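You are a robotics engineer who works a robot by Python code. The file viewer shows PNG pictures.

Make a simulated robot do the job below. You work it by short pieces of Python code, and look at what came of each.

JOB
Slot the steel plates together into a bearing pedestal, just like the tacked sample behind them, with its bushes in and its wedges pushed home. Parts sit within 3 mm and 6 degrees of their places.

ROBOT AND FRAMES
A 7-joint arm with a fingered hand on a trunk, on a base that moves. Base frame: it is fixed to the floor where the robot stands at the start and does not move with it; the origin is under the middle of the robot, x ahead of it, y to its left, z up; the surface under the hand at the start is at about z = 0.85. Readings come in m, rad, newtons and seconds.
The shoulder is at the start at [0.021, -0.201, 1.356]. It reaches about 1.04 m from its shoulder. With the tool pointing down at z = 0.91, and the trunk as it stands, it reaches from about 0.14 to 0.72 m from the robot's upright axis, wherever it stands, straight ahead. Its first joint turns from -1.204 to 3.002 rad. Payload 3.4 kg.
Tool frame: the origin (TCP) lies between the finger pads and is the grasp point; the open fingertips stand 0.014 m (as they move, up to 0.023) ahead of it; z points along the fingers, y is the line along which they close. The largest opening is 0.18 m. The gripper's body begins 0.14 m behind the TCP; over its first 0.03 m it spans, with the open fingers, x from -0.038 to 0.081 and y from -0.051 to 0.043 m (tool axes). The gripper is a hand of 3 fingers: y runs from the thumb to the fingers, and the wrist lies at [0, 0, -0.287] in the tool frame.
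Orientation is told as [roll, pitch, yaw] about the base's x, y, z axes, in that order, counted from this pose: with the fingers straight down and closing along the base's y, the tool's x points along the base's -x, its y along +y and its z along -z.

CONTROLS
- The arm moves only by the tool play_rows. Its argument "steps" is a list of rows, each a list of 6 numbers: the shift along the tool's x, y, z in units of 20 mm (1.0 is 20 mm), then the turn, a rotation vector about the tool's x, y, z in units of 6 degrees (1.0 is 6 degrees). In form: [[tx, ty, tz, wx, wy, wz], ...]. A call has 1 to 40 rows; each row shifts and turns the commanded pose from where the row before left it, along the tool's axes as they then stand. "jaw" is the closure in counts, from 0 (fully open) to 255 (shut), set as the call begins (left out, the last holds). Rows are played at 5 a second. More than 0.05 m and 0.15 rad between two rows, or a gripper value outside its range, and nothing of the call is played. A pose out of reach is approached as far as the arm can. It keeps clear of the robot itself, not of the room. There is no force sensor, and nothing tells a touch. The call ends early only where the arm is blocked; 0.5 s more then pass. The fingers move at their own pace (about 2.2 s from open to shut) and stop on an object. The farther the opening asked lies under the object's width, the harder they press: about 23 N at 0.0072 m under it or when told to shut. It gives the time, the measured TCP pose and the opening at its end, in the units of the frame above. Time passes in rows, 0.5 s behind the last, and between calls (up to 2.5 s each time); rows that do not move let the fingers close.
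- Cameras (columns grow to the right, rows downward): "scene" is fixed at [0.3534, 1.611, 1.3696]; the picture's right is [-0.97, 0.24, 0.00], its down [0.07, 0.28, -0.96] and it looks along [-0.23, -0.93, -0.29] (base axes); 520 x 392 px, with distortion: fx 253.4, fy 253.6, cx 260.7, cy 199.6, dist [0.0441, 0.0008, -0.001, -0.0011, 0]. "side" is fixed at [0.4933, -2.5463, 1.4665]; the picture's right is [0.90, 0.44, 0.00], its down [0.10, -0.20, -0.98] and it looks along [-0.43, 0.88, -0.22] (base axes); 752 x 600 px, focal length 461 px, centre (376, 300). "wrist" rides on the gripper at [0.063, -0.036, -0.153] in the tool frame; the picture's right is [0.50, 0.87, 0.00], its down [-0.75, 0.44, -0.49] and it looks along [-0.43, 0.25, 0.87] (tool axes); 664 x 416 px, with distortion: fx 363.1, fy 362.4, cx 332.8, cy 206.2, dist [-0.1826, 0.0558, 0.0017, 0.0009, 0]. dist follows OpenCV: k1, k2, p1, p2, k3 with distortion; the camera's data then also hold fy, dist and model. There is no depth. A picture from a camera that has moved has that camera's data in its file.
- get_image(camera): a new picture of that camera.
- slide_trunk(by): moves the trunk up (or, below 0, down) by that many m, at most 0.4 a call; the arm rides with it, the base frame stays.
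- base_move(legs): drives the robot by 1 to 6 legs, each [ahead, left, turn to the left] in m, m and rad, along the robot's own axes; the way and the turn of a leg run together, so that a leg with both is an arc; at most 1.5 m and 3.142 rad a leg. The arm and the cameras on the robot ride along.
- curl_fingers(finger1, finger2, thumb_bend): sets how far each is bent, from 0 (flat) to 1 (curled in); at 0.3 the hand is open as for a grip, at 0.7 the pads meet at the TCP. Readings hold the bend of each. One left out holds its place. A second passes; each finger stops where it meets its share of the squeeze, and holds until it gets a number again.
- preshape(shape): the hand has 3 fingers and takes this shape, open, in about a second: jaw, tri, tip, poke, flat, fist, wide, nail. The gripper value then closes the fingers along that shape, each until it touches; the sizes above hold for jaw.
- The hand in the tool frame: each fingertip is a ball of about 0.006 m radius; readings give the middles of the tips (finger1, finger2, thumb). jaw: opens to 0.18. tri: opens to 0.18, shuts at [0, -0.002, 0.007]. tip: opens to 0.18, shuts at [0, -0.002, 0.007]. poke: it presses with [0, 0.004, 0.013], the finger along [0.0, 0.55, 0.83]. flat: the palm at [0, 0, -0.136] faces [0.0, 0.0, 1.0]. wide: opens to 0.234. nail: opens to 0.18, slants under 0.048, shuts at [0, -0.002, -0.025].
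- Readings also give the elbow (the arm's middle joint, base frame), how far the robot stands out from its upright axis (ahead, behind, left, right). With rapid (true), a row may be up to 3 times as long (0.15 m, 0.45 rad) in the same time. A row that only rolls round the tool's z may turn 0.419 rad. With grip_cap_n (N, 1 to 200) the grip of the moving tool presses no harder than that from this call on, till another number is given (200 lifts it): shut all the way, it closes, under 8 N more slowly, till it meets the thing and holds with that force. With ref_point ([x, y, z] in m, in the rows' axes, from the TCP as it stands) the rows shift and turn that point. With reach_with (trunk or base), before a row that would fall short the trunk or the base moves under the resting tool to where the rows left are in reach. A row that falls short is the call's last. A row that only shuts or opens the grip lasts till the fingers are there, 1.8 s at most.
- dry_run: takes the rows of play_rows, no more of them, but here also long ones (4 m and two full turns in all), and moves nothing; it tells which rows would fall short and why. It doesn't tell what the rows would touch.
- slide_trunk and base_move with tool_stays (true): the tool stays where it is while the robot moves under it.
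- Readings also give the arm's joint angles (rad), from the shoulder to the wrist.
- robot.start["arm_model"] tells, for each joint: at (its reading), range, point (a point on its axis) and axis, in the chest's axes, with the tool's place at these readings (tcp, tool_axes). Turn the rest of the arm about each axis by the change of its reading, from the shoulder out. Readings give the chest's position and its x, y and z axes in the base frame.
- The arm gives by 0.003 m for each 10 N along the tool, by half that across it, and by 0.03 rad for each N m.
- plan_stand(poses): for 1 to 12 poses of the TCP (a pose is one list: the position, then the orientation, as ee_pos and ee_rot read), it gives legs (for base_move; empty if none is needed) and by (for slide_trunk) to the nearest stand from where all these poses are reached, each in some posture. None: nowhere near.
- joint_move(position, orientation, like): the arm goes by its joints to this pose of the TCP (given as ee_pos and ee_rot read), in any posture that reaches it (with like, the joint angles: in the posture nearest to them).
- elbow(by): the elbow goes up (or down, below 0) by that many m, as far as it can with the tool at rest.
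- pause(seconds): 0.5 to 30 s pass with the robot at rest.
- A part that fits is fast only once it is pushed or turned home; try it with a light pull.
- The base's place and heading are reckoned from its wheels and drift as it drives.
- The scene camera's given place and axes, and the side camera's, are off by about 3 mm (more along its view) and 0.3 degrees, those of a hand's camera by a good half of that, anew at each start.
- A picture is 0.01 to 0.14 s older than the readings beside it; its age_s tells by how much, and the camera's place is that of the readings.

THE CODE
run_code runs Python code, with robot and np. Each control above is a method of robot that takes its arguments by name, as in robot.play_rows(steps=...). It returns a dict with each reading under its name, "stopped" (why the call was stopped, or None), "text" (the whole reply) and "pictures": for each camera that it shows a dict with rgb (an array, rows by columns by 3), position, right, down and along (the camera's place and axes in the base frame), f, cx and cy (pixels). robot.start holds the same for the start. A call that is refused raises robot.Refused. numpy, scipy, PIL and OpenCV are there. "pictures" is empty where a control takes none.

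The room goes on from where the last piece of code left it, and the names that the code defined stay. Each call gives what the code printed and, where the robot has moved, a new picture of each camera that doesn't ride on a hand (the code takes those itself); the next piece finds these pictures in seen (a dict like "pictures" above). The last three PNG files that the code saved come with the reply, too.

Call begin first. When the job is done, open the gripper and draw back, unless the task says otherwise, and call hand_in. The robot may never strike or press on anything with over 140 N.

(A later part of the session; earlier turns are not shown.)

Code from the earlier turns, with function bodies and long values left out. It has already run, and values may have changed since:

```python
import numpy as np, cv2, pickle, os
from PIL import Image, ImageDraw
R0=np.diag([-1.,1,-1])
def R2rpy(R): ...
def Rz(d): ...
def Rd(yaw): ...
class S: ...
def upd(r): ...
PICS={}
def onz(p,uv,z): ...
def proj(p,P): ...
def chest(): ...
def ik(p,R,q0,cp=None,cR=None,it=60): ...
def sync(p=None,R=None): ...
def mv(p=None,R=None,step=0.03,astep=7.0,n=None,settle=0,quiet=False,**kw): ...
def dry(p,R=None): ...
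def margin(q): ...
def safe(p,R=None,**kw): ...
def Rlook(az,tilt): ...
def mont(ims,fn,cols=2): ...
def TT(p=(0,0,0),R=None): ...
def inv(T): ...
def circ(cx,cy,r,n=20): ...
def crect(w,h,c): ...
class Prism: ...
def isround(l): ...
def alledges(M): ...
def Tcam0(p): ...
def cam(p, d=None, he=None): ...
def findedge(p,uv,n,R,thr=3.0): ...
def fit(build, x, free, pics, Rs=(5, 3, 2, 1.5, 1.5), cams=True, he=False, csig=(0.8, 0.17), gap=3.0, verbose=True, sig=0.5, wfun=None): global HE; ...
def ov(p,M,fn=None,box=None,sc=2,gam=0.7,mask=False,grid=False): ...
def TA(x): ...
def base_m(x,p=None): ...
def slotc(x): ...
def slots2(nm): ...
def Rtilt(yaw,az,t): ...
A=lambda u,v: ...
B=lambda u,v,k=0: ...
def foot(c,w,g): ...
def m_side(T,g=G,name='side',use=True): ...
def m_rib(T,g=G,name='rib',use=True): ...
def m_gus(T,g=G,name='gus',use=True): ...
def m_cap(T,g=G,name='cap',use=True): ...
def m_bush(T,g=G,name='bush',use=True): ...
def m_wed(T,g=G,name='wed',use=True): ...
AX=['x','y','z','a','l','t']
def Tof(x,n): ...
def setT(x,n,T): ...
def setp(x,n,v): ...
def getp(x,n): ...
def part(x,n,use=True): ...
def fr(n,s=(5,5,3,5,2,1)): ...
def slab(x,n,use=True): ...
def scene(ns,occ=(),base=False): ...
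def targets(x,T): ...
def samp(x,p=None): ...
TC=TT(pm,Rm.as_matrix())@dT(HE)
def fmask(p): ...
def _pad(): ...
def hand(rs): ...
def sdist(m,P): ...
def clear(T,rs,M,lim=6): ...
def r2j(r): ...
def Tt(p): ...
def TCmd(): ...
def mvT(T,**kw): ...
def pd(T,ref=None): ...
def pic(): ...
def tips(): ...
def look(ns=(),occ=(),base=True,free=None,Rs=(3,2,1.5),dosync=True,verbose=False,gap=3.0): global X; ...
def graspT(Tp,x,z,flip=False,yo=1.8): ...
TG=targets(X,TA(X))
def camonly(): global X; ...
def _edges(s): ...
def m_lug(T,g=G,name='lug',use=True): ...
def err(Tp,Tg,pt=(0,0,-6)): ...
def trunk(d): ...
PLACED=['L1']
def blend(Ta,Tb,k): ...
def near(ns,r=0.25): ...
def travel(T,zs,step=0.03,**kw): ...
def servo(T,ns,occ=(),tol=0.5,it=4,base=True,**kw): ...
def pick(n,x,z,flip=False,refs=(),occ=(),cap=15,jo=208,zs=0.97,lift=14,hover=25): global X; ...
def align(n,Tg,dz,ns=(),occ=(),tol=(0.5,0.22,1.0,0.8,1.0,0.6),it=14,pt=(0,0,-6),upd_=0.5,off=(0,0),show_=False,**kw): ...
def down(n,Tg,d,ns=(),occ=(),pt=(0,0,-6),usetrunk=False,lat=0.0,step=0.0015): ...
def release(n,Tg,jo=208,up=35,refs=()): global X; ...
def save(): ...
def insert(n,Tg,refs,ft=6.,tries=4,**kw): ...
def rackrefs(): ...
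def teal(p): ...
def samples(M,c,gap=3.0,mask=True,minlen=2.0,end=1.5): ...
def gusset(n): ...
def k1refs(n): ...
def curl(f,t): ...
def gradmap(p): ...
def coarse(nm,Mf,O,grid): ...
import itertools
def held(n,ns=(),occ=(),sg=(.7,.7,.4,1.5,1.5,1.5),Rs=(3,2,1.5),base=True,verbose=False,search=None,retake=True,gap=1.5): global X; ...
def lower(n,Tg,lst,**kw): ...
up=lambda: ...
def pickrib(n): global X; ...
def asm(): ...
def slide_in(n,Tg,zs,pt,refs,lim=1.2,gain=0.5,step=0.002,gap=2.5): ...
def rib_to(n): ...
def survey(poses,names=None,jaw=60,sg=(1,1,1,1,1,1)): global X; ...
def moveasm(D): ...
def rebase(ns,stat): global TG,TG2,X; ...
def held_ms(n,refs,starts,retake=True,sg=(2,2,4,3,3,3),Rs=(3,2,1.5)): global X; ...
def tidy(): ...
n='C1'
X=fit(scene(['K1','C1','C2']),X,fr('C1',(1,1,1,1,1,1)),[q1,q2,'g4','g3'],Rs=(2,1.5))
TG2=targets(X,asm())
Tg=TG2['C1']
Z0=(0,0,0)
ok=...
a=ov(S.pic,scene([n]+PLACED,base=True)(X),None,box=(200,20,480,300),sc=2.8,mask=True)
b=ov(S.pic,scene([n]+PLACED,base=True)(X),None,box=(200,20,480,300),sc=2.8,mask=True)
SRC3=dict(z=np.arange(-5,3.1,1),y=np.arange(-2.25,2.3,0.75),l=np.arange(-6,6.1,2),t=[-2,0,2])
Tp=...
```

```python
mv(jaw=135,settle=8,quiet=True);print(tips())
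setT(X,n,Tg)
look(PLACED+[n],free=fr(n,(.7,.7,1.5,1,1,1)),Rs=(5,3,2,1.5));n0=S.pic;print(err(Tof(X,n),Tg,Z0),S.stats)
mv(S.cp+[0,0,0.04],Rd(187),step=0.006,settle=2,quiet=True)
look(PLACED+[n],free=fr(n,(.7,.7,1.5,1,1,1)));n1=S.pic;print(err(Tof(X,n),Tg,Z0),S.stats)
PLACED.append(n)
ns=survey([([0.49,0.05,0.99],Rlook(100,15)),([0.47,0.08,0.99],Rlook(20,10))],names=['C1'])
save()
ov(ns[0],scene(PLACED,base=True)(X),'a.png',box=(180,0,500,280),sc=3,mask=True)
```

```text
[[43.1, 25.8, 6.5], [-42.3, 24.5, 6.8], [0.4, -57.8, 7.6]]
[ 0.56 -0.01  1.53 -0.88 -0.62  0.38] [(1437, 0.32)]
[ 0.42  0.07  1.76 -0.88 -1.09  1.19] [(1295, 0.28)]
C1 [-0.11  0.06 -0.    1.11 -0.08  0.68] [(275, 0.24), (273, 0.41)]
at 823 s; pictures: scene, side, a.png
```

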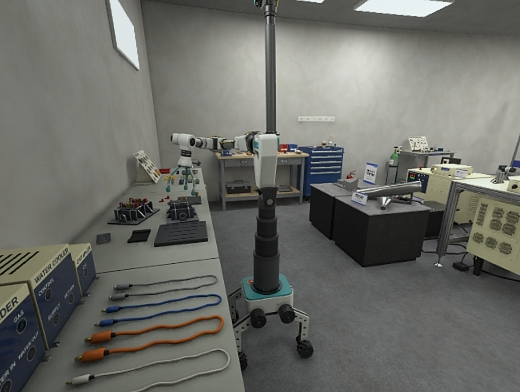

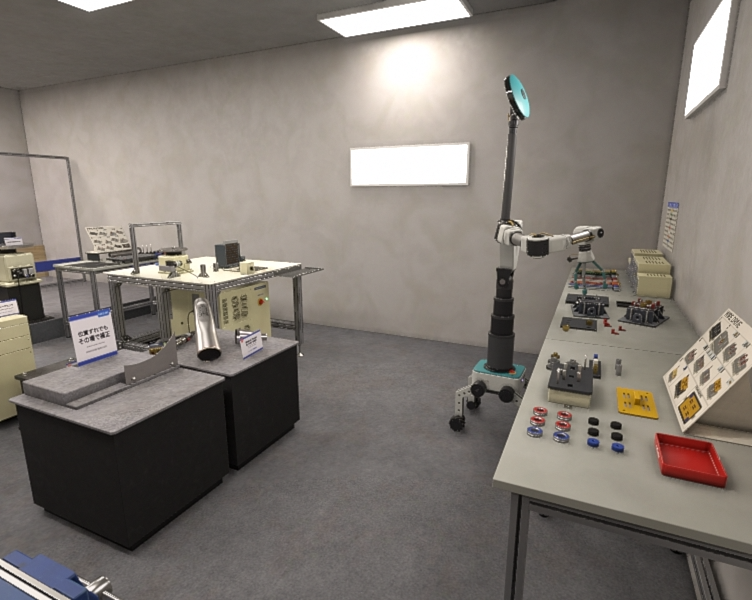

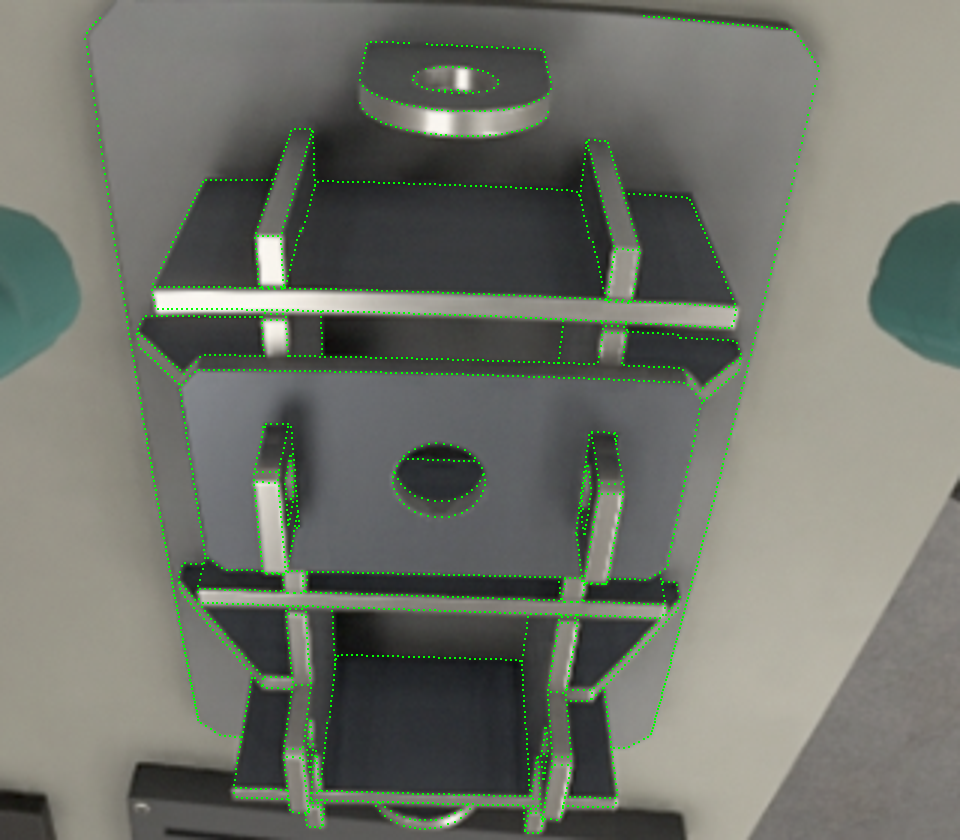

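```python
X['C1z']=X['bz']+60;X['C1l']=0.;X['C1t']=0.;save()
print(getp(X,'C2'),S.r['robot x, y, heading'],S.r['stands out'],S.r['chest position'],S.r['trunk travel left (down, up)'])
cp0,cR0=chest()
for dx,dy,dz,dh in [(0.10,0,0,0),(0.13,0,0,0),(0.13,0,-0.05,0),(0.10,0,-0.03,15),(0.08,0,-0.03,25)]:
    out=[]
    for pp,yw in [([0.80,0.386,0.862],287),([0.80,0.386,0.93],17),([0.48,0.18,0.93],187),([0.48,0.18,1.0],7),([0.64,0.39,0.87],180)]:
        q,e=ik(pp,Rd(yw),[1.4,0.3,-1.4,1.0,-1.7,1.5,2.3-np.radians(yw)],cp0+[dx,dy,dz],Rz(dh)@cR0);out.append((round(e*1000,1),round(q[3],2),round(margin(q).min(),2)))
    print(dx,dy,dz,dh,[tuple(map(float,o)) for o in out])
print(robot.plan_stand(poses=[[0.80,0.386,0.862,0,0,0.3],[0.48,0.18,0.93,0,0,0.12]])['text'])
im=Image.fromarray(seen['side']['rgb']).crop((420,300,752,600)).resize((996,900),Image.BICUBIC);im.save('a.png')
print(onz(cam('f5'),(463,40),0.85),onz(cam('d1'),(417,258),0.85))
```

```text
[809.6114 386.2111 849.6704 107.4955   0.       0.    ] [-0.0016, 0.2803, -0.014] [0.558, 0.269, 0.261, 0.599] [0.0092, 0.2764, 1.2654] [-0.372, 0.17]
0.1 0 0 0 [(60.0, 0.05, 0.02), (0.2, 0.07, 0.04), (0.0, 2.08, 0.39), (0.0, 2.09, 0.26), (0.0, 1.21, 0.48)]
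0.13 0 0 0 [(0.0, 0.46, 0.15), (0.1, 0.54, 0.29), (0.0, 2.17, 0.34), (0.2, 2.18, 0.19), (0.1, 1.32, 0.47)]
0.13 0 -0.05 0 [(0.1, 0.53, 0.18), (0.1, 0.55, 0.3), (0.1, 2.18, 0.32), (0.0, 2.16, 0.17), (0.1, 1.35, 0.41)]
0.1 0 -0.03 15 [(0.0, 0.7, 0.27), (0.0, 0.74, 0.4), (0.0, 2.24, 0.27), (0.0, 2.23, 0.15), (0.0, 1.43, 0.44)]
0.08 0 -0.03 25 [(0.0, 0.81, 0.32), (0.0, 0.84, 0.4), (0.1, 2.29, 0.23), (0.1, 2.28, 0.16), (0.1, 1.5, 0.45)]
legs: [[0.225, 0.075, 0.0]]
by: 0.0
[ 0.3295 -0.2535  0.85  ] [0.3082 0.6783 0.85  ]
at 823 s; pictures: scene, side, a.png
```

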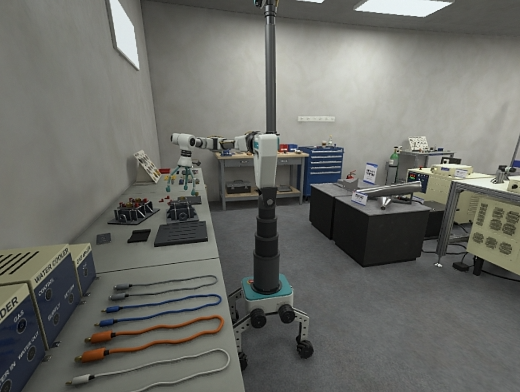

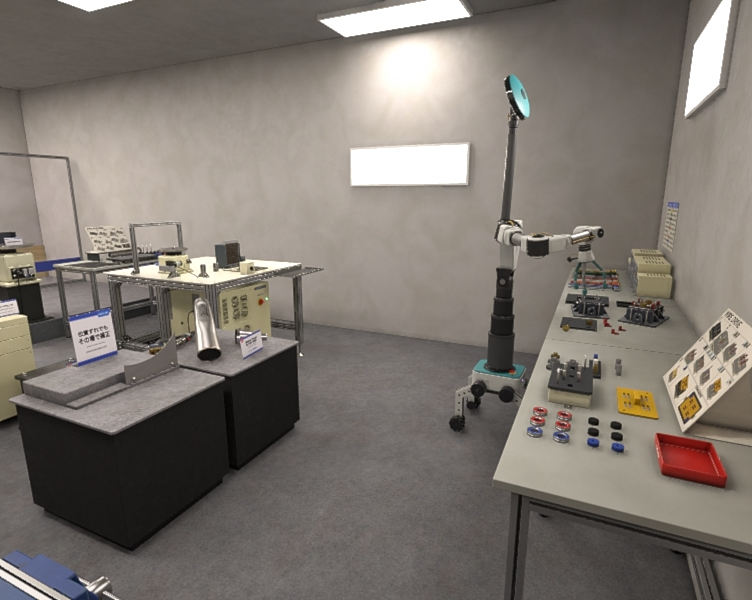

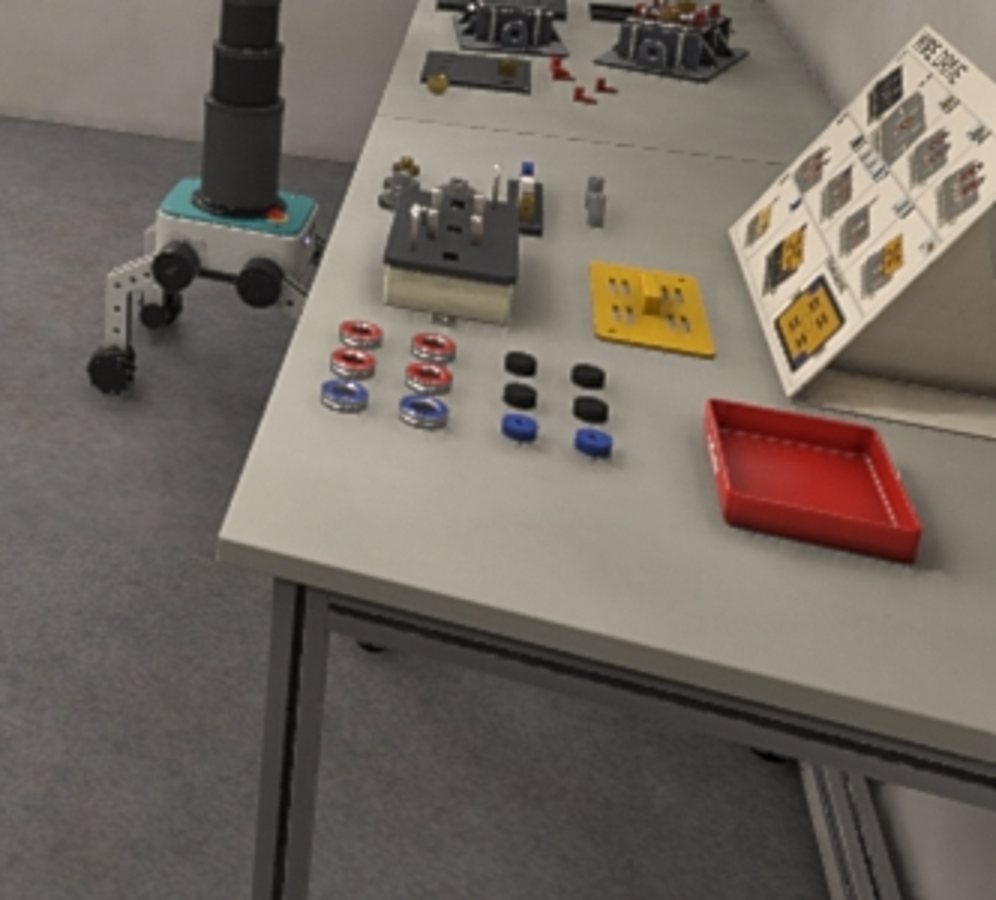

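```python
import copy
LOOSE=['B1','B2','W1','W2','W3','W4','C2']
def world(x): return scene(['K1','K2']+PLACED+[m for m in LOOSE if m not in PLACED],base=True)(x)+samp(x)
def reframe(ns,rng=14):
    global X,TG,TG2
    M0=world(X);c=TT([0.55,0.15,0.85]);x=dict(X);setp(x,'D',[0,0,0])
    gs=[(a,b,t) for a in np.arange(-rng,rng+.1,1.5) for b in np.arange(-rng,rng+.1,1.5) for t in np.arange(-1.5,1.6,0.5)]
    Ds=[c@TT((a/1000,b/1000,0),Rz(t))@inv(c) for a,b,t in gs]
    for q in ns: PICS[q]['d']=np.zeros(6)
    sc=sum(coarse(q,M0,[],Ds) for q in ns);j=sc.argmax();print(gs[j],sc[j],np.median(sc))
    setp(x,'D',[gs[j][0],gs[j][1],0,gs[j][2]])
    def b(x,p):
        D=c@Tof(x,'D')@inv(c);M=[]
        for m in M0:
            m2=copy.copy(m);m2.T=D@m.T;M.append(m2)
        return M
    x=fit(b,x,fr('D',(3,3,1,1,0,0)),ns,Rs=(3,2,1.5),gap=5)
    D=c@Tof(x,'D')@inv(c);X['bz']+=x['Dz'];moveasm(D)
    for m in ['K1','K2','Z']+[m for m in LOOSE if m not in PLACED]: setT(X,m,D@Tof(X,m))
    S.zt+=x['Dz']/1000
    TG=targets(X,TA(X));TG2=targets(X,asm());T=Tt(ns[-1]);sync(T[:3,3],T[:3,:3])
S.zt=0.85
mv([0.48,0.08,1.06],Rd(60),quiet=True,jaw=60)
r=upd(robot.base_move(legs=[[0.10,0,0.35]]));print(r['stopped'],r['robot x, y, heading'],S.p,r['joint angles']);sync()
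ns=[]
for pp,yw in [([0.60,0.24,1.05],80),([0.55,0.2,1.05],150),([0.66,0.3,1.02],20)]:
    assert safe(pp,Rd(yw),settle=4,quiet=True);ns.append(pic())
reframe(ns);save()
ov(ns[-1],world(X),'a.png',sc=1.6,mask=True)
```

```text
None [0.0981, 0.2968, 0.333] [0.6211 0.2715 1.0607] [1.545, 0.89, -1.29, 1.784, -1.552, 1.819, 1.4]
(np.float64(1.0), np.float64(1.0), np.float64(0.5)) 8.936143686447346 4.300535270073284
Dx=1.18(0.49) Dy=1.23(0.47) Dz=0.45(0.43) Da=0.30(0.10) [(685, 0.29), (986, 0.28), (591, 0.35)]
at 837 s; pictures: scene, side, a.png
```

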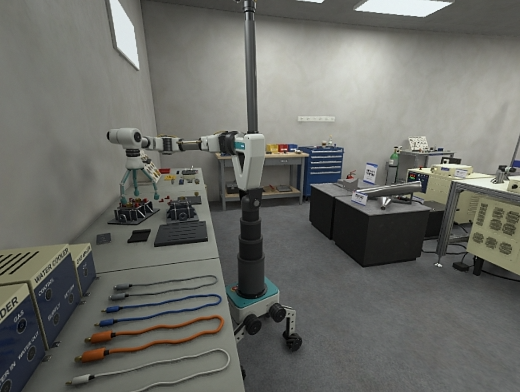

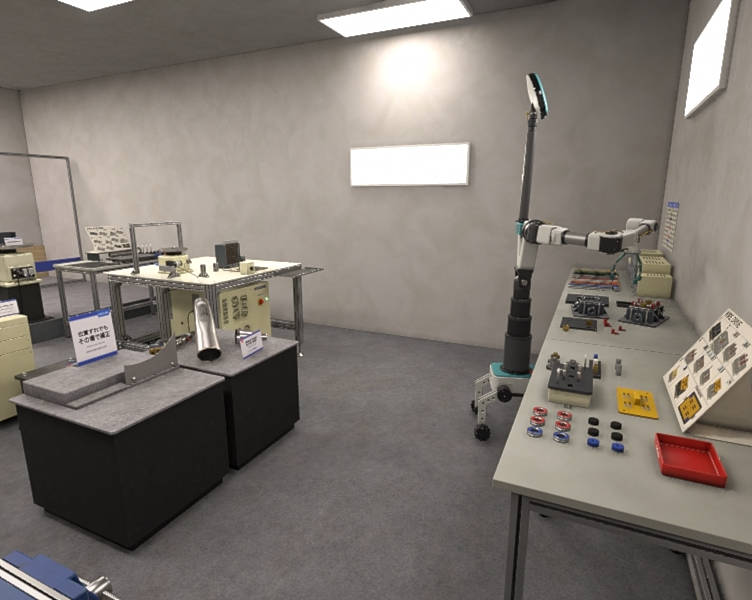

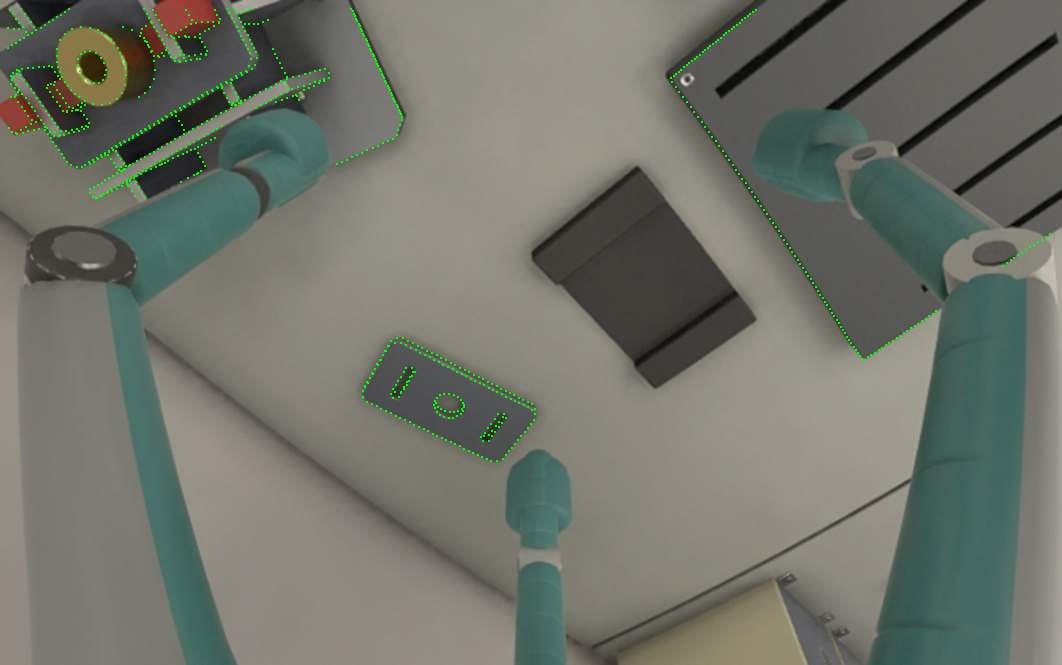

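```python
n='C2'
def stand(x): return []
def lookw(free=None,Rs=(3,2,1.5),M=None,verbose=False,skip=()):
    """picture + camera fit against everything known"""
    global X
    nm=pic();fixed=[m for m in world(X) if m.name not in skip or m.T[0,3]>0.7 and m.name!='C2']
    mov=sorted({k[:2] for k in (free or {})})
    names=['K1','K2']+PLACED+[m for m in LOOSE if m not in PLACED]
    fixed=scene([m for m in names if m not in mov and m not in skip],[m for m in skip],base=True)(X)+samp(X)
    X=fit(lambda x,p:fixed+sum([part(x,m) for m in mov],[]),X,free or {},[nm],Rs=Rs,gap=4,verbose=verbose)
    T=Tt(nm);S.dev=pd(T,TCmd());sync(T[:3,3],T[:3,:3]);return nm
def padpos(q):
    p=PICS[q];c=dict(p);c.update(position=TC[:3,3],right=TC[:3,0],down=TC[:3,1],along=TC[:3,2])
    return proj(c,p['tips'])
def padshift(q0,q1):
    out=[]
    f=lambda q:cv2.GaussianBlur(np.clip((PICS[q]['rgb'][...,1].astype(np.float32)-PICS[q]['rgb'][...,0])/(PICS[q]['rgb'][...,1].astype(np.float32)+10),0.1,0.3).astype(np.float32),(0,0),1.0)
    A,B_=f(q0),f(q1)
    for u,v in padpos(q0).astype(int):
        W=np.eye(2,3,dtype=np.float32);sl=(slice(max(v-35,0),v+35),slice(max(u-35,0),u+35))
        try: cc,W=cv2.findTransformECC(A[sl],B_[sl],W,cv2.MOTION_TRANSLATION);out.append(W[:,2].round(1).tolist())
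        except Exception: out.append(None)
    return np.round(np.array(out,float),1).tolist()
def gripA(Tc,z,yo=23,end=1):
    # thumb at the cap's -x end (end=1) or +x end (end=-1)
    return Tc@TT((0,0,z/1000),Rz(-90*end)@R0)@TT((0,-yo/1000,-0.007))
X['C2z']=S.zt*1000-0.2
T0=Tof(X,n);Tg=gripA(T0,8)
print(np.degrees(R2rpy(Tg[:3,:3])),Tg[:3,3],dry(Tg[:3,3],Tg[:3,:3]))
travel(TT((0,0,0.05))@Tg,0.97,jaw=140);print(S.r['joint angles'],tips())
qa=lookw(free=fr(n,(1,1,0.3,1,0,0)),verbose=True);print(S.dev)
T0=Tof(X,n);Tg=gripA(T0,8)
mvT(TT((0,0,0.012))@Tg,step=0.008,settle=3,quiet=True);q0=lookw();print(pd(TCmd(),Tg))
ov(q0,world(X),'a.png',sc=1.6,mask=True)
```

```text
[ 0.      0.     17.7952] [0.8166 0.3669 0.8653] every row is in reach
[1.428, 0.442, -1.367, 0.855, -1.78, 1.566, 1.997] [[40.3, 23.1, 7.0], [-39.7, 22.9, 7.4], [0.7, -46.9, 7.8]]
C2x=809.79(0.64) C2y=388.90(0.63) C2z=850.16(0.28) C2a=107.66(0.25) [(238, 0.21)]
[-1.59 -1.26  0.8   0.18 -0.17  0.26]
[  1.15   1.66 -11.87   0.04  -0.06  -0.29]
at 842 s; pictures: scene, side, a.png
```

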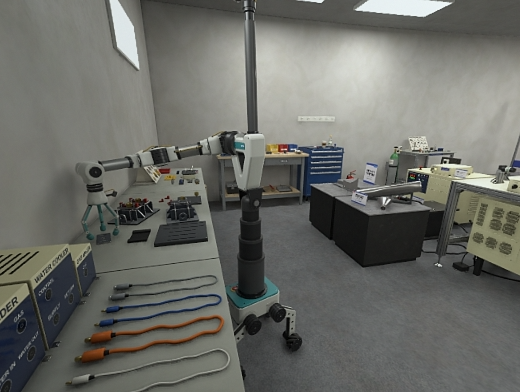

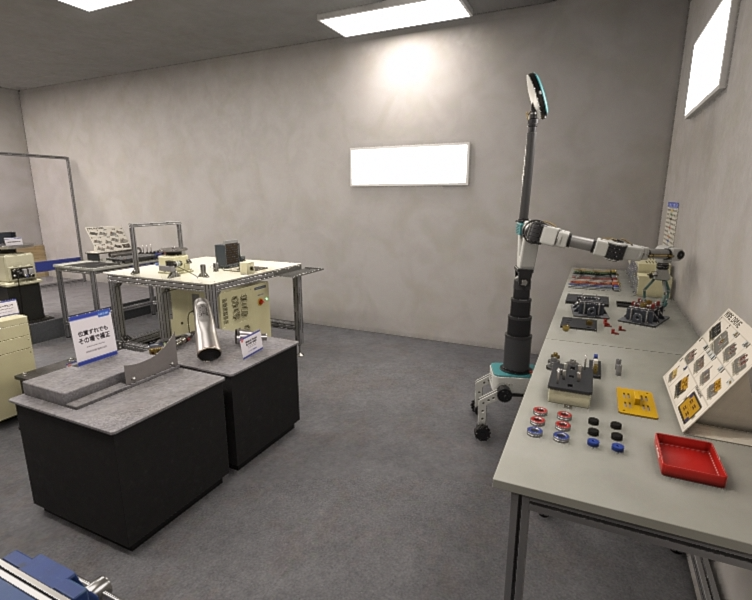

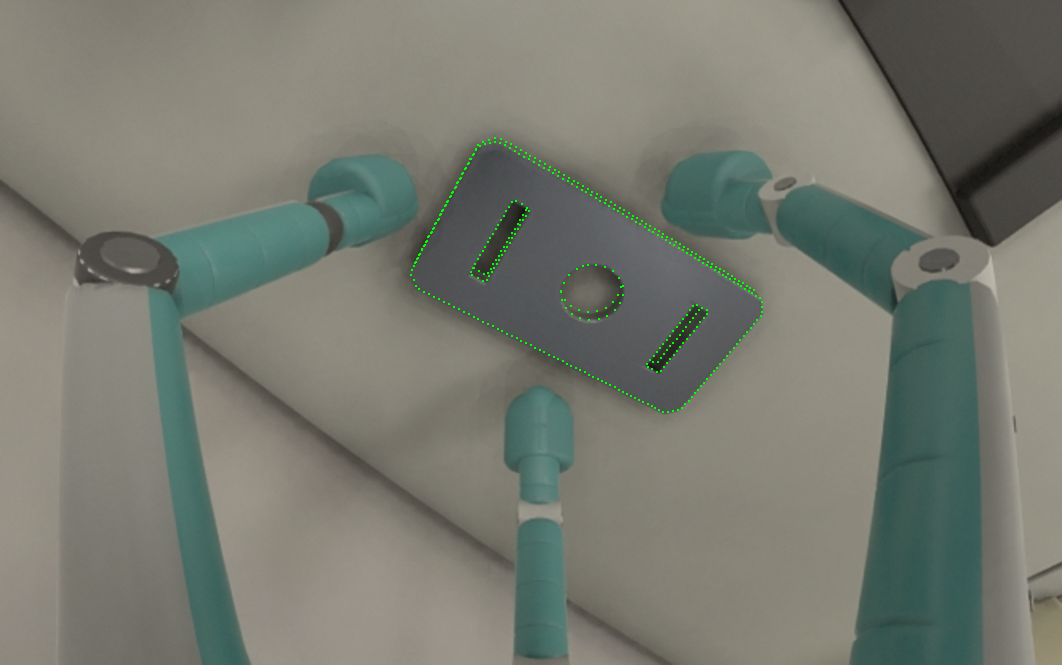

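```python
off=0
for h in (3,1.5,0,-1,-2,-3,-4):
    T=TT((0,0,h/1000))@Tg
    if h==3: mvT(T,step=0.003,settle=3,quiet=True)
    else: mv(S.cp+[0,0,-1.0/1000*(1.5 if h>=0 else 1)],step=0.001,settle=3,quiet=True)
    q=lookw();ps=padshift(q0,q)
    print(h,'tip centre over bench',round((S.cp[2]-0.007-T0[2,3])*1000,1),'dev',S.dev[:3],ps,[t[2] for t in tips()],'read z',round((S.p[2]-0.007-T0[2,3])*1000,1))
    if np.nanmin(np.linalg.norm(np.array(ps),axis=1))>0.7:break
```

```text
3 tip centre over bench 11.3 dev [ 0.71 -0.17 -0.3 ] [[-0.2, -0.0], [-0.0, -0.2], [0.0, 0.0]] [7.0, 7.4, 7.8] read z 11.3
1.5 tip centre over bench 9.2 dev [-0.42  0.81  0.57] [[-0.2, -0.0], [-0.0, -0.3], [0.0, 0.0]] [7.0, 7.4, 7.8] read z 9.5
0 tip centre over bench 7.7 dev [-0.66 -0.64  0.07] [[-0.2, -0.0], [-0.0, -0.3], [0.0, 0.0]] [7.0, 7.4, 7.8] read z 7.4
-1 tip centre over bench 7.7 dev [-0.02  0.   -1.01] [[-0.2, -0.1], [-0.0, -0.3], [0.1, 0.0]] [7.0, 7.4, 7.8] read z 7.4
-2 tip centre over bench 7.3 dev [-0.45 -0.31 -0.67] [[-0.1, -0.0], [-0.0, -0.3], [-0.0, 0.0]] [7.0, 7.4, 7.8] read z 7.7
-3 tip centre over bench 6.9 dev [ 0.67  0.09 -0.61] [[-0.7, 0.5], [-0.3, 0.3], [0.0, 0.0]] [7.0, 7.3, 7.8] read z 7.5
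-4 tip centre over bench 7.1 dev [-1.3   0.06 -1.13] [[-0.5, -0.4], [0.8, 0.8], [0.0, 0.0]] [6.6, 6.7, 7.8] read z 7.3
at 849 s; pictures: scene, side
```

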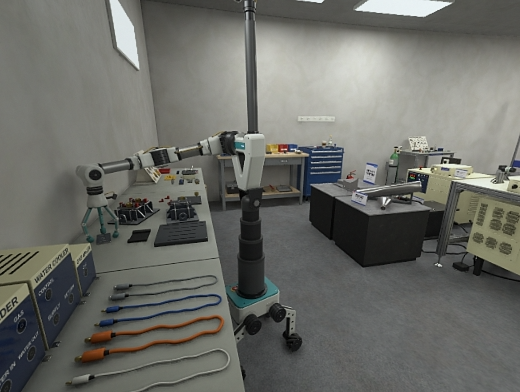

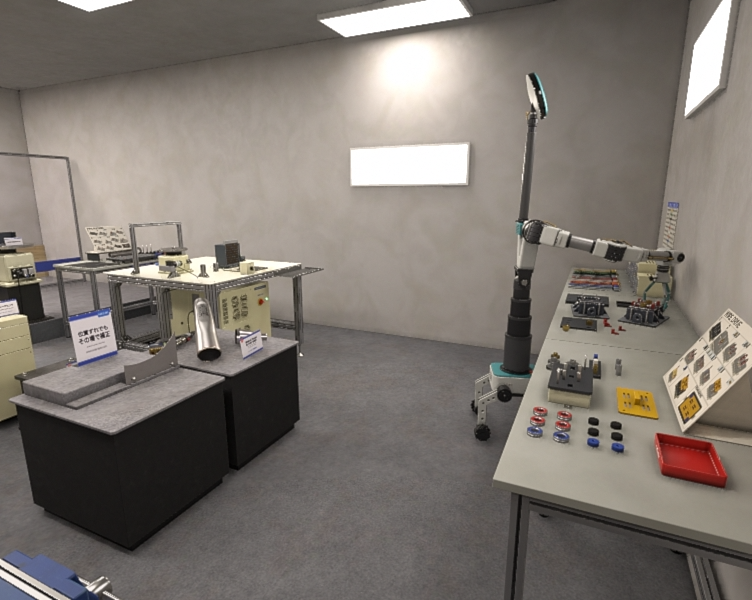

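```python
mv(S.cp+[0,0,0.0022],step=0.001,settle=3,quiet=True)
q=lookw();print((S.cp[2]-0.007-T0[2,3])*1000,pd(TCmd(),Tg))
mv(jaw=255,grip_cap_n=10,settle=10,quiet=True);print(tips(),S.r['grip_width'])
def capfit(search=None,sg=(2,2,2,3,4,3)):
    """cap pose in the hand from the picture; tool pose from readings"""
    nm=pic();T=Tt(nm);T=blend(T,TT(S.p,S.R),0.35);S.dev=pd(T,TCmd())
    p=PICS[nm];Tc=Tt(nm);T0_=Tc@S.H;x=dict(X);setp(x,'D',[0,0,0]);f=lambda x:T0_@Tof(x,'D')
    if search:
        ks=list(search);gs=list(itertools.product(*[search[k] for k in ks]));Ds=[]
        for v in gs:
            xx={'D'+k:0. for k in AX};xx.update({'D'+k:a for k,a in zip(ks,v)});Ds.append(f(xx)@inv(T0_))
        sc=coarse(nm,m_cap(T0_,X),[],Ds);x.update({'D'+k:float(a) for k,a in zip(ks,gs[sc.argmax()])})
    x=fit(lambda x,p:m_cap(f(x),X),x,fr('D',sg),[nm],Rs=(2.5,1.5,1.5),cams=False,gap=1.5,verbose=False)
    S.dH=getp(x,'D').round(2);S.H=inv(Tc)@f(x);setT(X,'C2',f(x));return T@S.H
S.H=inv(TCmd())@T0
Tp=capfit(dict(x=np.arange(-8,8.1,1),y=np.arange(-4,4.1,1),a=np.arange(-6,6.1,1.5)));print('closed',S.dH,S.stats,pd(Tp,T0))
a=ov(S.pic,scene([n])(X),None,box=(200,50,520,300),sc=2.4,mask=True)
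mv(S.cp+[0,0,0.005],step=0.001,settle=3,quiet=True)
SRL=dict(z=np.arange(-6,1.1,1),x=np.arange(-3,3.1,1),t=np.arange(-4,4.1,2),l=[-4,0,4])
Tp=capfit(SRL);print('lift',S.dH,S.stats,pd(Tp,T0),tips())
b=ov(S.pic,scene([n])(X),None,box=(200,50,520,300),sc=2.4,mask=True);mont([a,b],'m.png')
```

```text
7.230167404798649 [-0.29  0.23  0.77 -0.32  0.29  0.1 ]
[[30.2, 13.9, 6.3], [-29.6, 14.3, 6.3], [-0.7, -29.4, 6.3]] 0.0542
closed [ 1.03  0.26 -1.68 -0.17 -1.23  0.7 ] [(622, 0.23)] [ 0.23 -1.05  1.08 -1.65  0.94 -0.22]
lift [ 1.56 -0.35 -0.91  0.01  0.77  0.2 ] [(643, 0.34)] [ 1.27 -1.12  1.18 -0.76  1.14 -0.24] [[30.2, 13.9, 6.3], [-30.3, 14.8, 5.9], [0.4, -28.2, 4.6]]
at 855 s; pictures: scene, side, m.png
```

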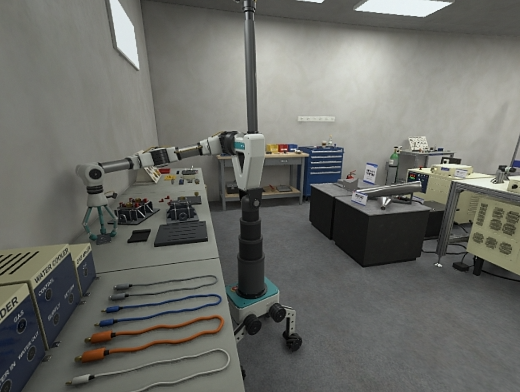

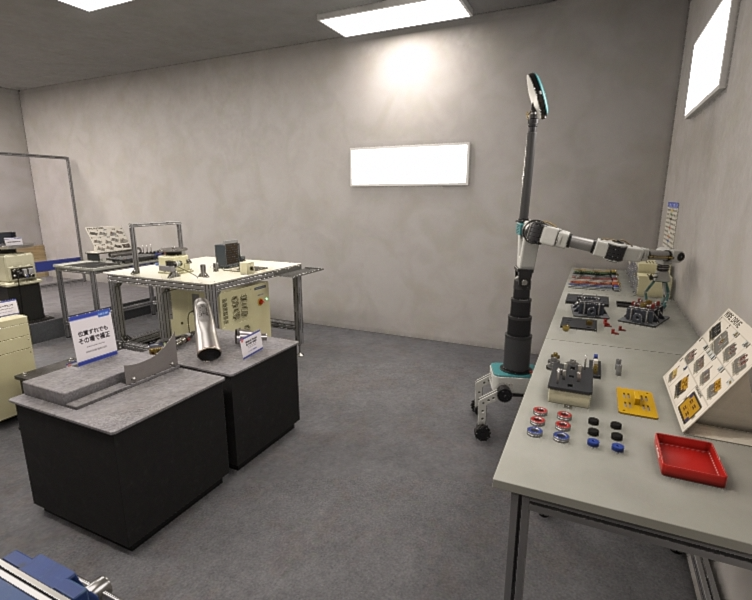

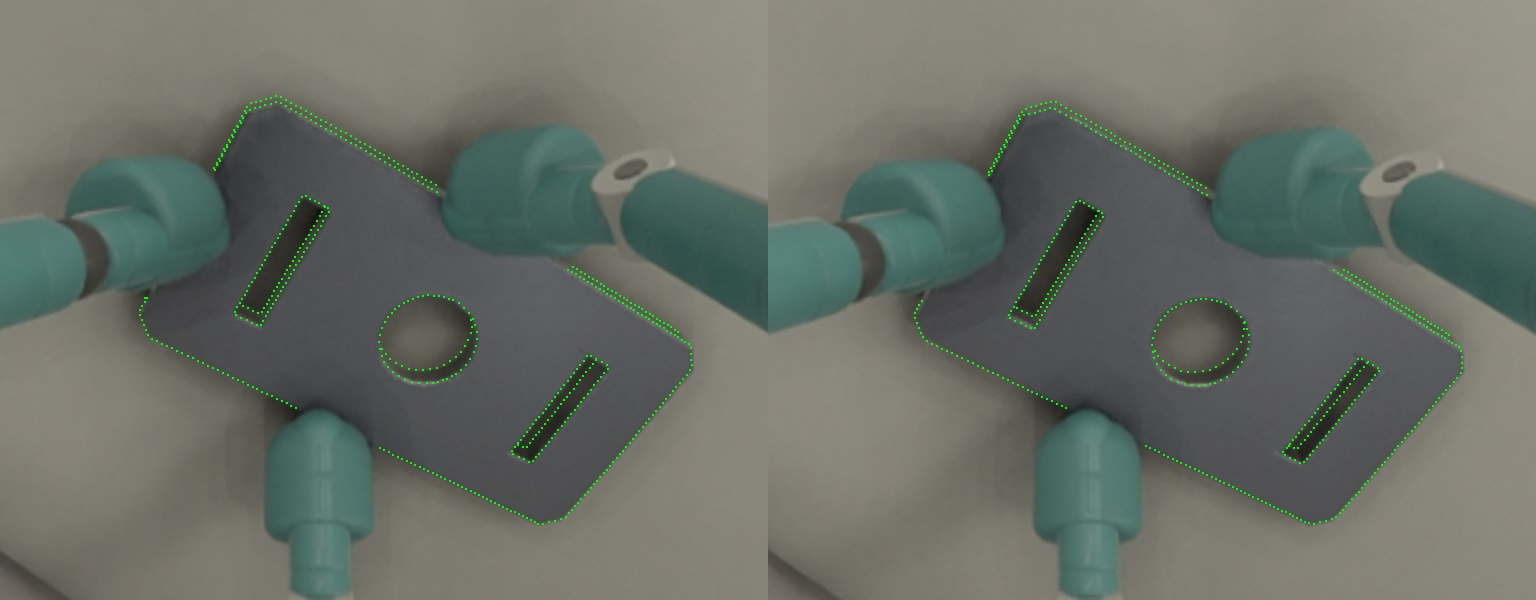

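```python
mv(jaw=130,settle=6,quiet=True)
mv(S.cp+[0,0,0.06],step=0.01,settle=2,quiet=True)
setT(X,n,T0);q=lookw(free=fr(n,(2,2,0.2,2,0,0)),verbose=True,Rs=(5,3,2,1.5))
upd(robot.preshape(shape='nail'))
for j in (100,120,140,155,170,185,200,225):
    mv(jaw=j,settle=5,quiet=True);print(j,S.r['grip_width'],tips())
```

```text
C2x=809.41(0.77) C2y=390.24(0.78) C2z=850.21(0.20) C2a=107.20(0.28) [(204, 0.53)]
100 0.1086 [[53.2, 30.1, 7.6], [-52.8, 30.0, 7.0], [0.2, -60.9, 7.0]]
120 0.0948 [[45.5, 26.6, 6.8], [-46.9, 26.8, 7.1], [0.2, -53.7, 6.9]]
140 0.0807 [[41.0, 23.9, 7.8], [-39.8, 23.0, 8.0], [0.2, -47.6, 6.8]]
155 0.0704 [[35.6, 19.8, 5.4], [-37.0, 20.7, 5.3], [0.2, -41.3, 6.5]]
170 0.0601 [[31.4, 17.2, -7.3], [-30.4, 17.2, -8.3], [0.6, -35.9, -8.4]]
185 0.0497 [[26.7, 16.0, -22.9], [-26.7, 15.9, -23.1], [0.6, -31.6, -22.6]]
200 0.0391 [[21.8, 12.9, -25.1], [-22.7, 12.7, -25.1], [0.0, -26.4, -24.6]]
225 0.0208 [[14.9, 9.3, -25.3], [-15.0, 8.1, -25.0], [0.4, -16.5, -24.7]]
at 874 s; pictures: scene, side
```

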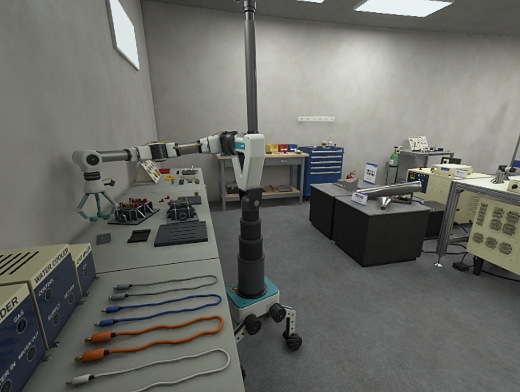

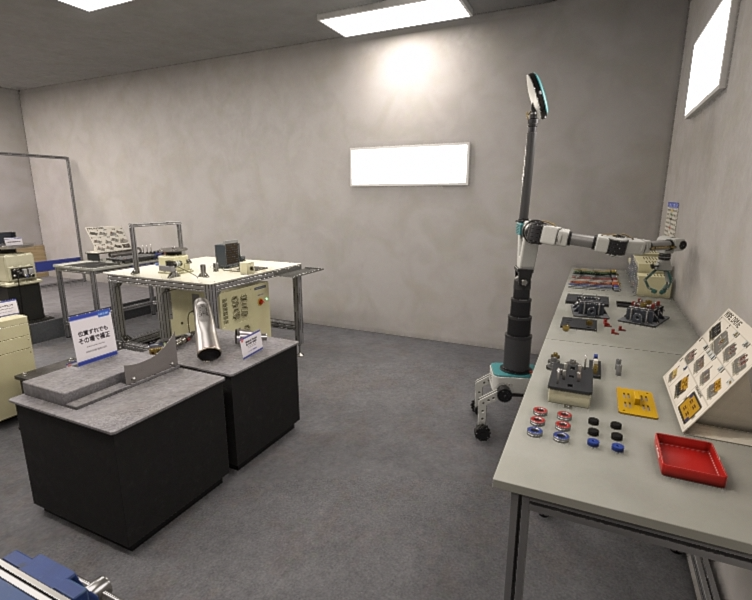

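```python
def zread():
    q=pic();return (S.p[2]+Tt(q)[2,3])/2
def probe(pos,R,tipz,start=11,n_=7,d=1.3):
    p=np.array([pos[0],pos[1],S.zt+tipz/1000+start/1000])
    mv(p+[0,0,0.012],R,step=0.01,quiet=True);mv(p,R,step=0.004,settle=2,quiet=True);out=[]
    for i in range(n_):
        z=zread();t=np.array(S.r['fingertips']);h=(z+(S.cR@t.T)[2]-S.zt)*1000
        out.append((round((S.cp[2]-S.zt)*1000-tipz,1),round((z-S.zt)*1000-tipz,1),h.round(1).tolist()))
        if out[-1][1]-out[-1][0]>out[0][1]-out[0][0]+3:break
        mv(S.cp-[0,0,d/1000],settle=2,quiet=True)
    mv(S.cp+[0,0,0.025],step=0.005,quiet=True)
    for o in out:print('  ',*o)
mv(jaw=200,settle=4,quiet=True)
assert safe([0.74,0.505,0.92],Rd(18),quiet=True)
print('nail');probe([0.74,0.505],Rd(18),-25,start=12,n_=10)
mv(S.cp+[0,0,0.05],quiet=True);upd(robot.preshape(shape='jaw'));mv(jaw=225,settle=8,quiet=True)
print('jaw225');probe([0.74,0.505],Rd(18),7,start=11,n_=10)
mv(jaw=140,settle=8,quiet=True)
print('jaw140');probe([0.74,0.515],Rd(18),7,start=11,n_=10)
```

```text
nail
   12.0 13.0 [13.0, 13.1, 12.7]
   10.7 12.4 [12.4, 12.5, 12.1]
   9.4 11.5 [11.5, 11.6, 11.2]
   8.1 9.8 [9.8, 9.9, 9.5]
   6.8 7.9 [7.9, 8.0, 7.6]
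   5.5 6.1 [6.1, 6.2, 5.5]
   4.2 5.9 [5.9, 6.0, 5.7]
   2.9 6.6 [6.6, 6.7, 6.4]
   1.6 6.8 [6.8, 6.9, 6.6]
jaw225
   11.0 11.7 [11.6, 11.3, 12.9]
   9.7 11.2 [11.1, 10.8, 12.4]
   8.4 9.6 [9.5, 9.2, 10.8]
   7.1 8.8 [8.7, 8.4, 10.0]
   5.8 7.3 [7.2, 6.9, 8.5]
   4.5 6.9 [6.8, 6.5, 8.1]
   3.2 7.1 [7.0, 6.7, 8.3]
jaw140
   11.0 12.1 [12.4, 11.3, 12.1]
   9.7 11.7 [12.0, 10.9, 11.7]
   8.4 9.4 [9.7, 8.6, 9.4]
   7.1 8.1 [8.4, 7.3, 8.1]
   5.8 7.1 [7.4, 6.3, 7.1]
   4.5 6.8 [7.1, 7.0, 6.8]
   3.2 6.7 [6.3, 6.9, 6.7]
   1.9 6.7 [6.2, 6.9, 6.7]
at 915 s; pictures: scene, side
```

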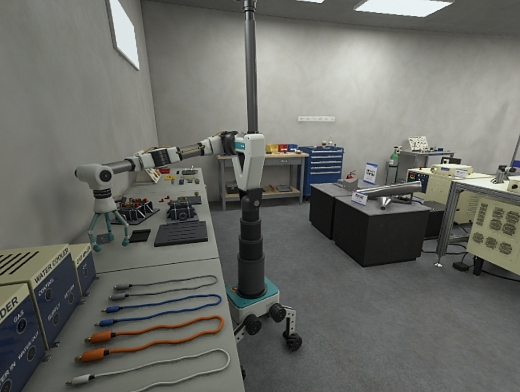

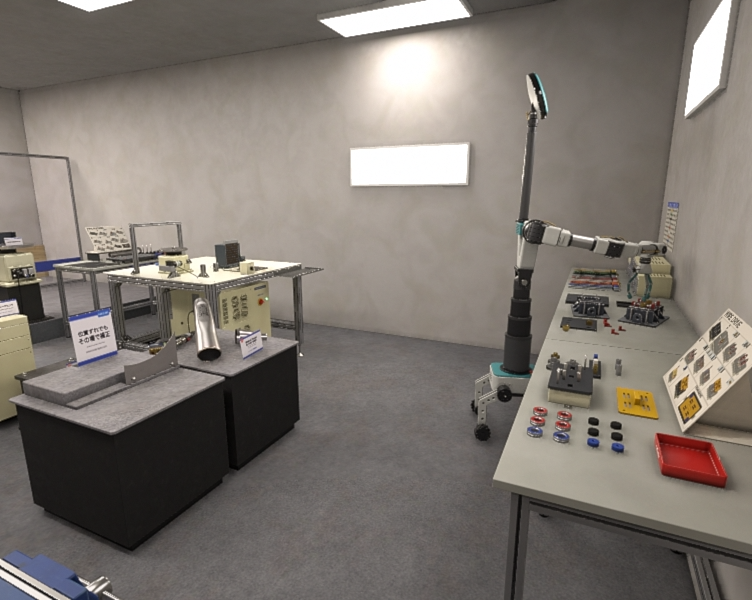

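```python
mv(S.cp+[0,0,0.04],quiet=True)
upd(robot.preshape(shape='tri'));mv(jaw=145,settle=8,quiet=True);print(tips())
def cap_down(Tg,press):
    global X
    mvT(TT((0,0,0.035))@Tg,step=0.02,settle=3,quiet=True)
    lookw(free=fr('C2',(2,2,0.1,2,0,0)),Rs=(4,3,2,1.5),verbose=True)
T0=Tof(X,n);cap_down(gripA(T0,7),0)
T0=Tof(X,n);Tg=gripA(T0,7)
mvT(TT((0,0,0.008))@Tg,step=0.008,settle=3,quiet=True);q=lookw();print(pd(TCmd(),Tg))
zc=zread();sync(np.r_[S.cp[:2],zc],S.cR)
mvT(TT((0,0,-0.004))@Tg,step=0.002,settle=3,quiet=True);q0=pic()
hz=lambda:round((zread()-0.007-S.zt)*1000,1)
print('pressed',hz(),tips(),np.degrees(R2rpy(S.R)))
S.H=inv(Tt(q0))@T0;capfit(dict(x=np.arange(-3,3.1,1),y=np.arange(-3,3.1,1)));H0=S.H.copy();print(pd(H0))
mv(jaw=255,grip_cap_n=12,settle=10,quiet=True);print('closed',hz(),tips(),S.r['grip_width'])
Tp=capfit(dict(x=np.arange(-8,8.1,1),y=np.arange(-4,4.1,1),a=np.arange(-6,6.1,1.5)));print(S.dH,S.stats)
ov(S.pic,scene([n])(X),'a.png',box=(200,50,520,300),sc=2.4,mask=True)
```

```text
[[39.3, 23.7, 7.1], [-39.1, 22.3, 6.8], [-0.9, -44.7, 7.1]]
C2x=810.03(0.76) C2y=391.41(0.75) C2z=850.22(0.10) C2a=107.02(0.22) [(257, 0.3)]
[-1.04  2.04 -9.2  -0.21 -0.14  0.57]
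pressed 6.2 [[39.3, 23.7, 7.1], [-39.1, 22.3, 6.8], [-0.9, -44.7, 7.1]] [ 0.1146  0.1146 17.0168]
[ -0.81  23.88  14.29 127.71 126.79   0.28]
closed 8.8 [[29.6, 14.4, 5.7], [-29.1, 14.2, 6.0], [-0.2, -24.2, 5.3]] 0.0516
[ 5.51  1.7  -0.51 -0.14 -1.28  0.77] [(620, 0.24)]
at 930 s; pictures: scene, side, a.png
```

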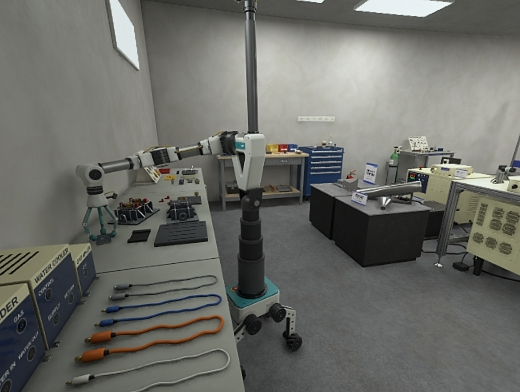

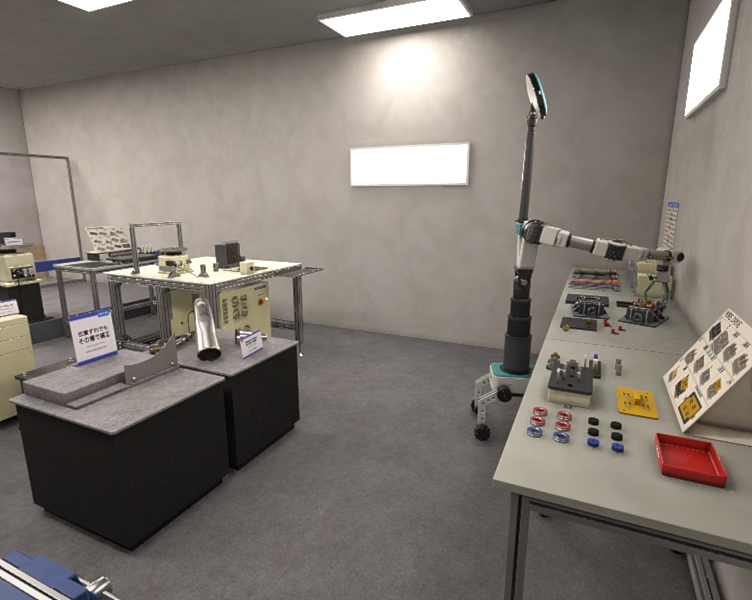

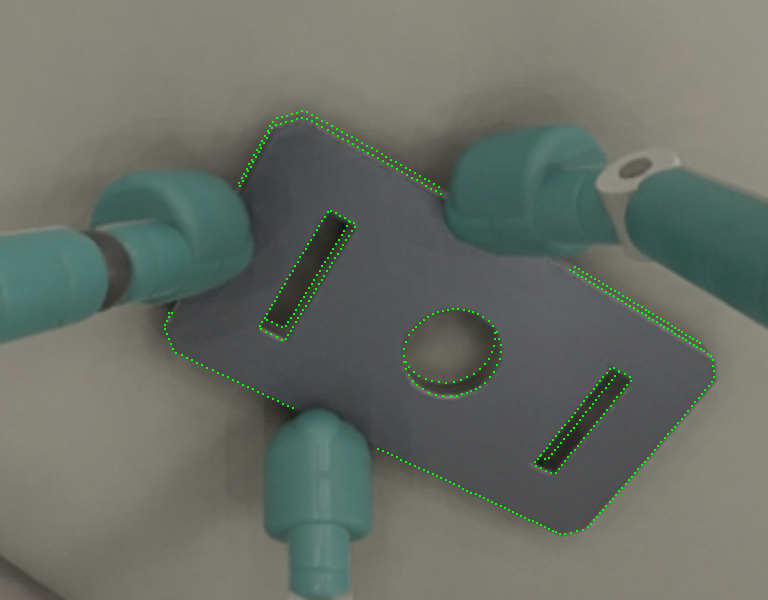

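```python
for d in (4,3,3,3):
    mv(S.cp+[0,0,d/1000],step=0.001,settle=3,quiet=True);h=hz()
    Tp=capfit(SRL);print(d,'hand',h,'dH',S.dH,S.stats,'cap z',round((Tp[2,3]-S.zt)*1000,1),tips())
ov(S.pic,scene([n])(X),'a.png',box=(200,50,520,300),sc=2.4,mask=True)
```

```text
4 hand 9.3 dH [ 0.03 -0.08 -0.37  0.   -0.19 -0.04] [(621, 0.25)] cap z 0.9 [[29.6, 14.4, 5.7], [-29.1, 14.2, 6.0], [-0.2, -24.2, 5.3]]
3 hand 9.6 dH [ 0.39 -0.12 -0.53 -0.23 -0.03 -0.05] [(618, 0.25)] cap z 0.7 [[29.6, 14.4, 5.7], [-29.1, 14.2, 6.0], [-0.2, -24.2, 5.3]]
3 hand 12.1 dH [ 1.96 -0.46 -2.08 -0.06  1.13  0.89] [(619, 0.17)] cap z 1.0 [[29.6, 14.4, 5.7], [-29.1, 14.2, 6.0], [0.0, -21.7, 5.1]]
3 hand 15.2 dH [ 1.27  0.12 -0.79 -0.23  0.08  1.83] [(614, 0.17)] cap z 3.3 [[29.4, 13.2, 5.8], [-29.7, 12.8, 5.0], [-0.2, -20.7, 4.8]]
at 935 s; pictures: scene, side, a.png
```

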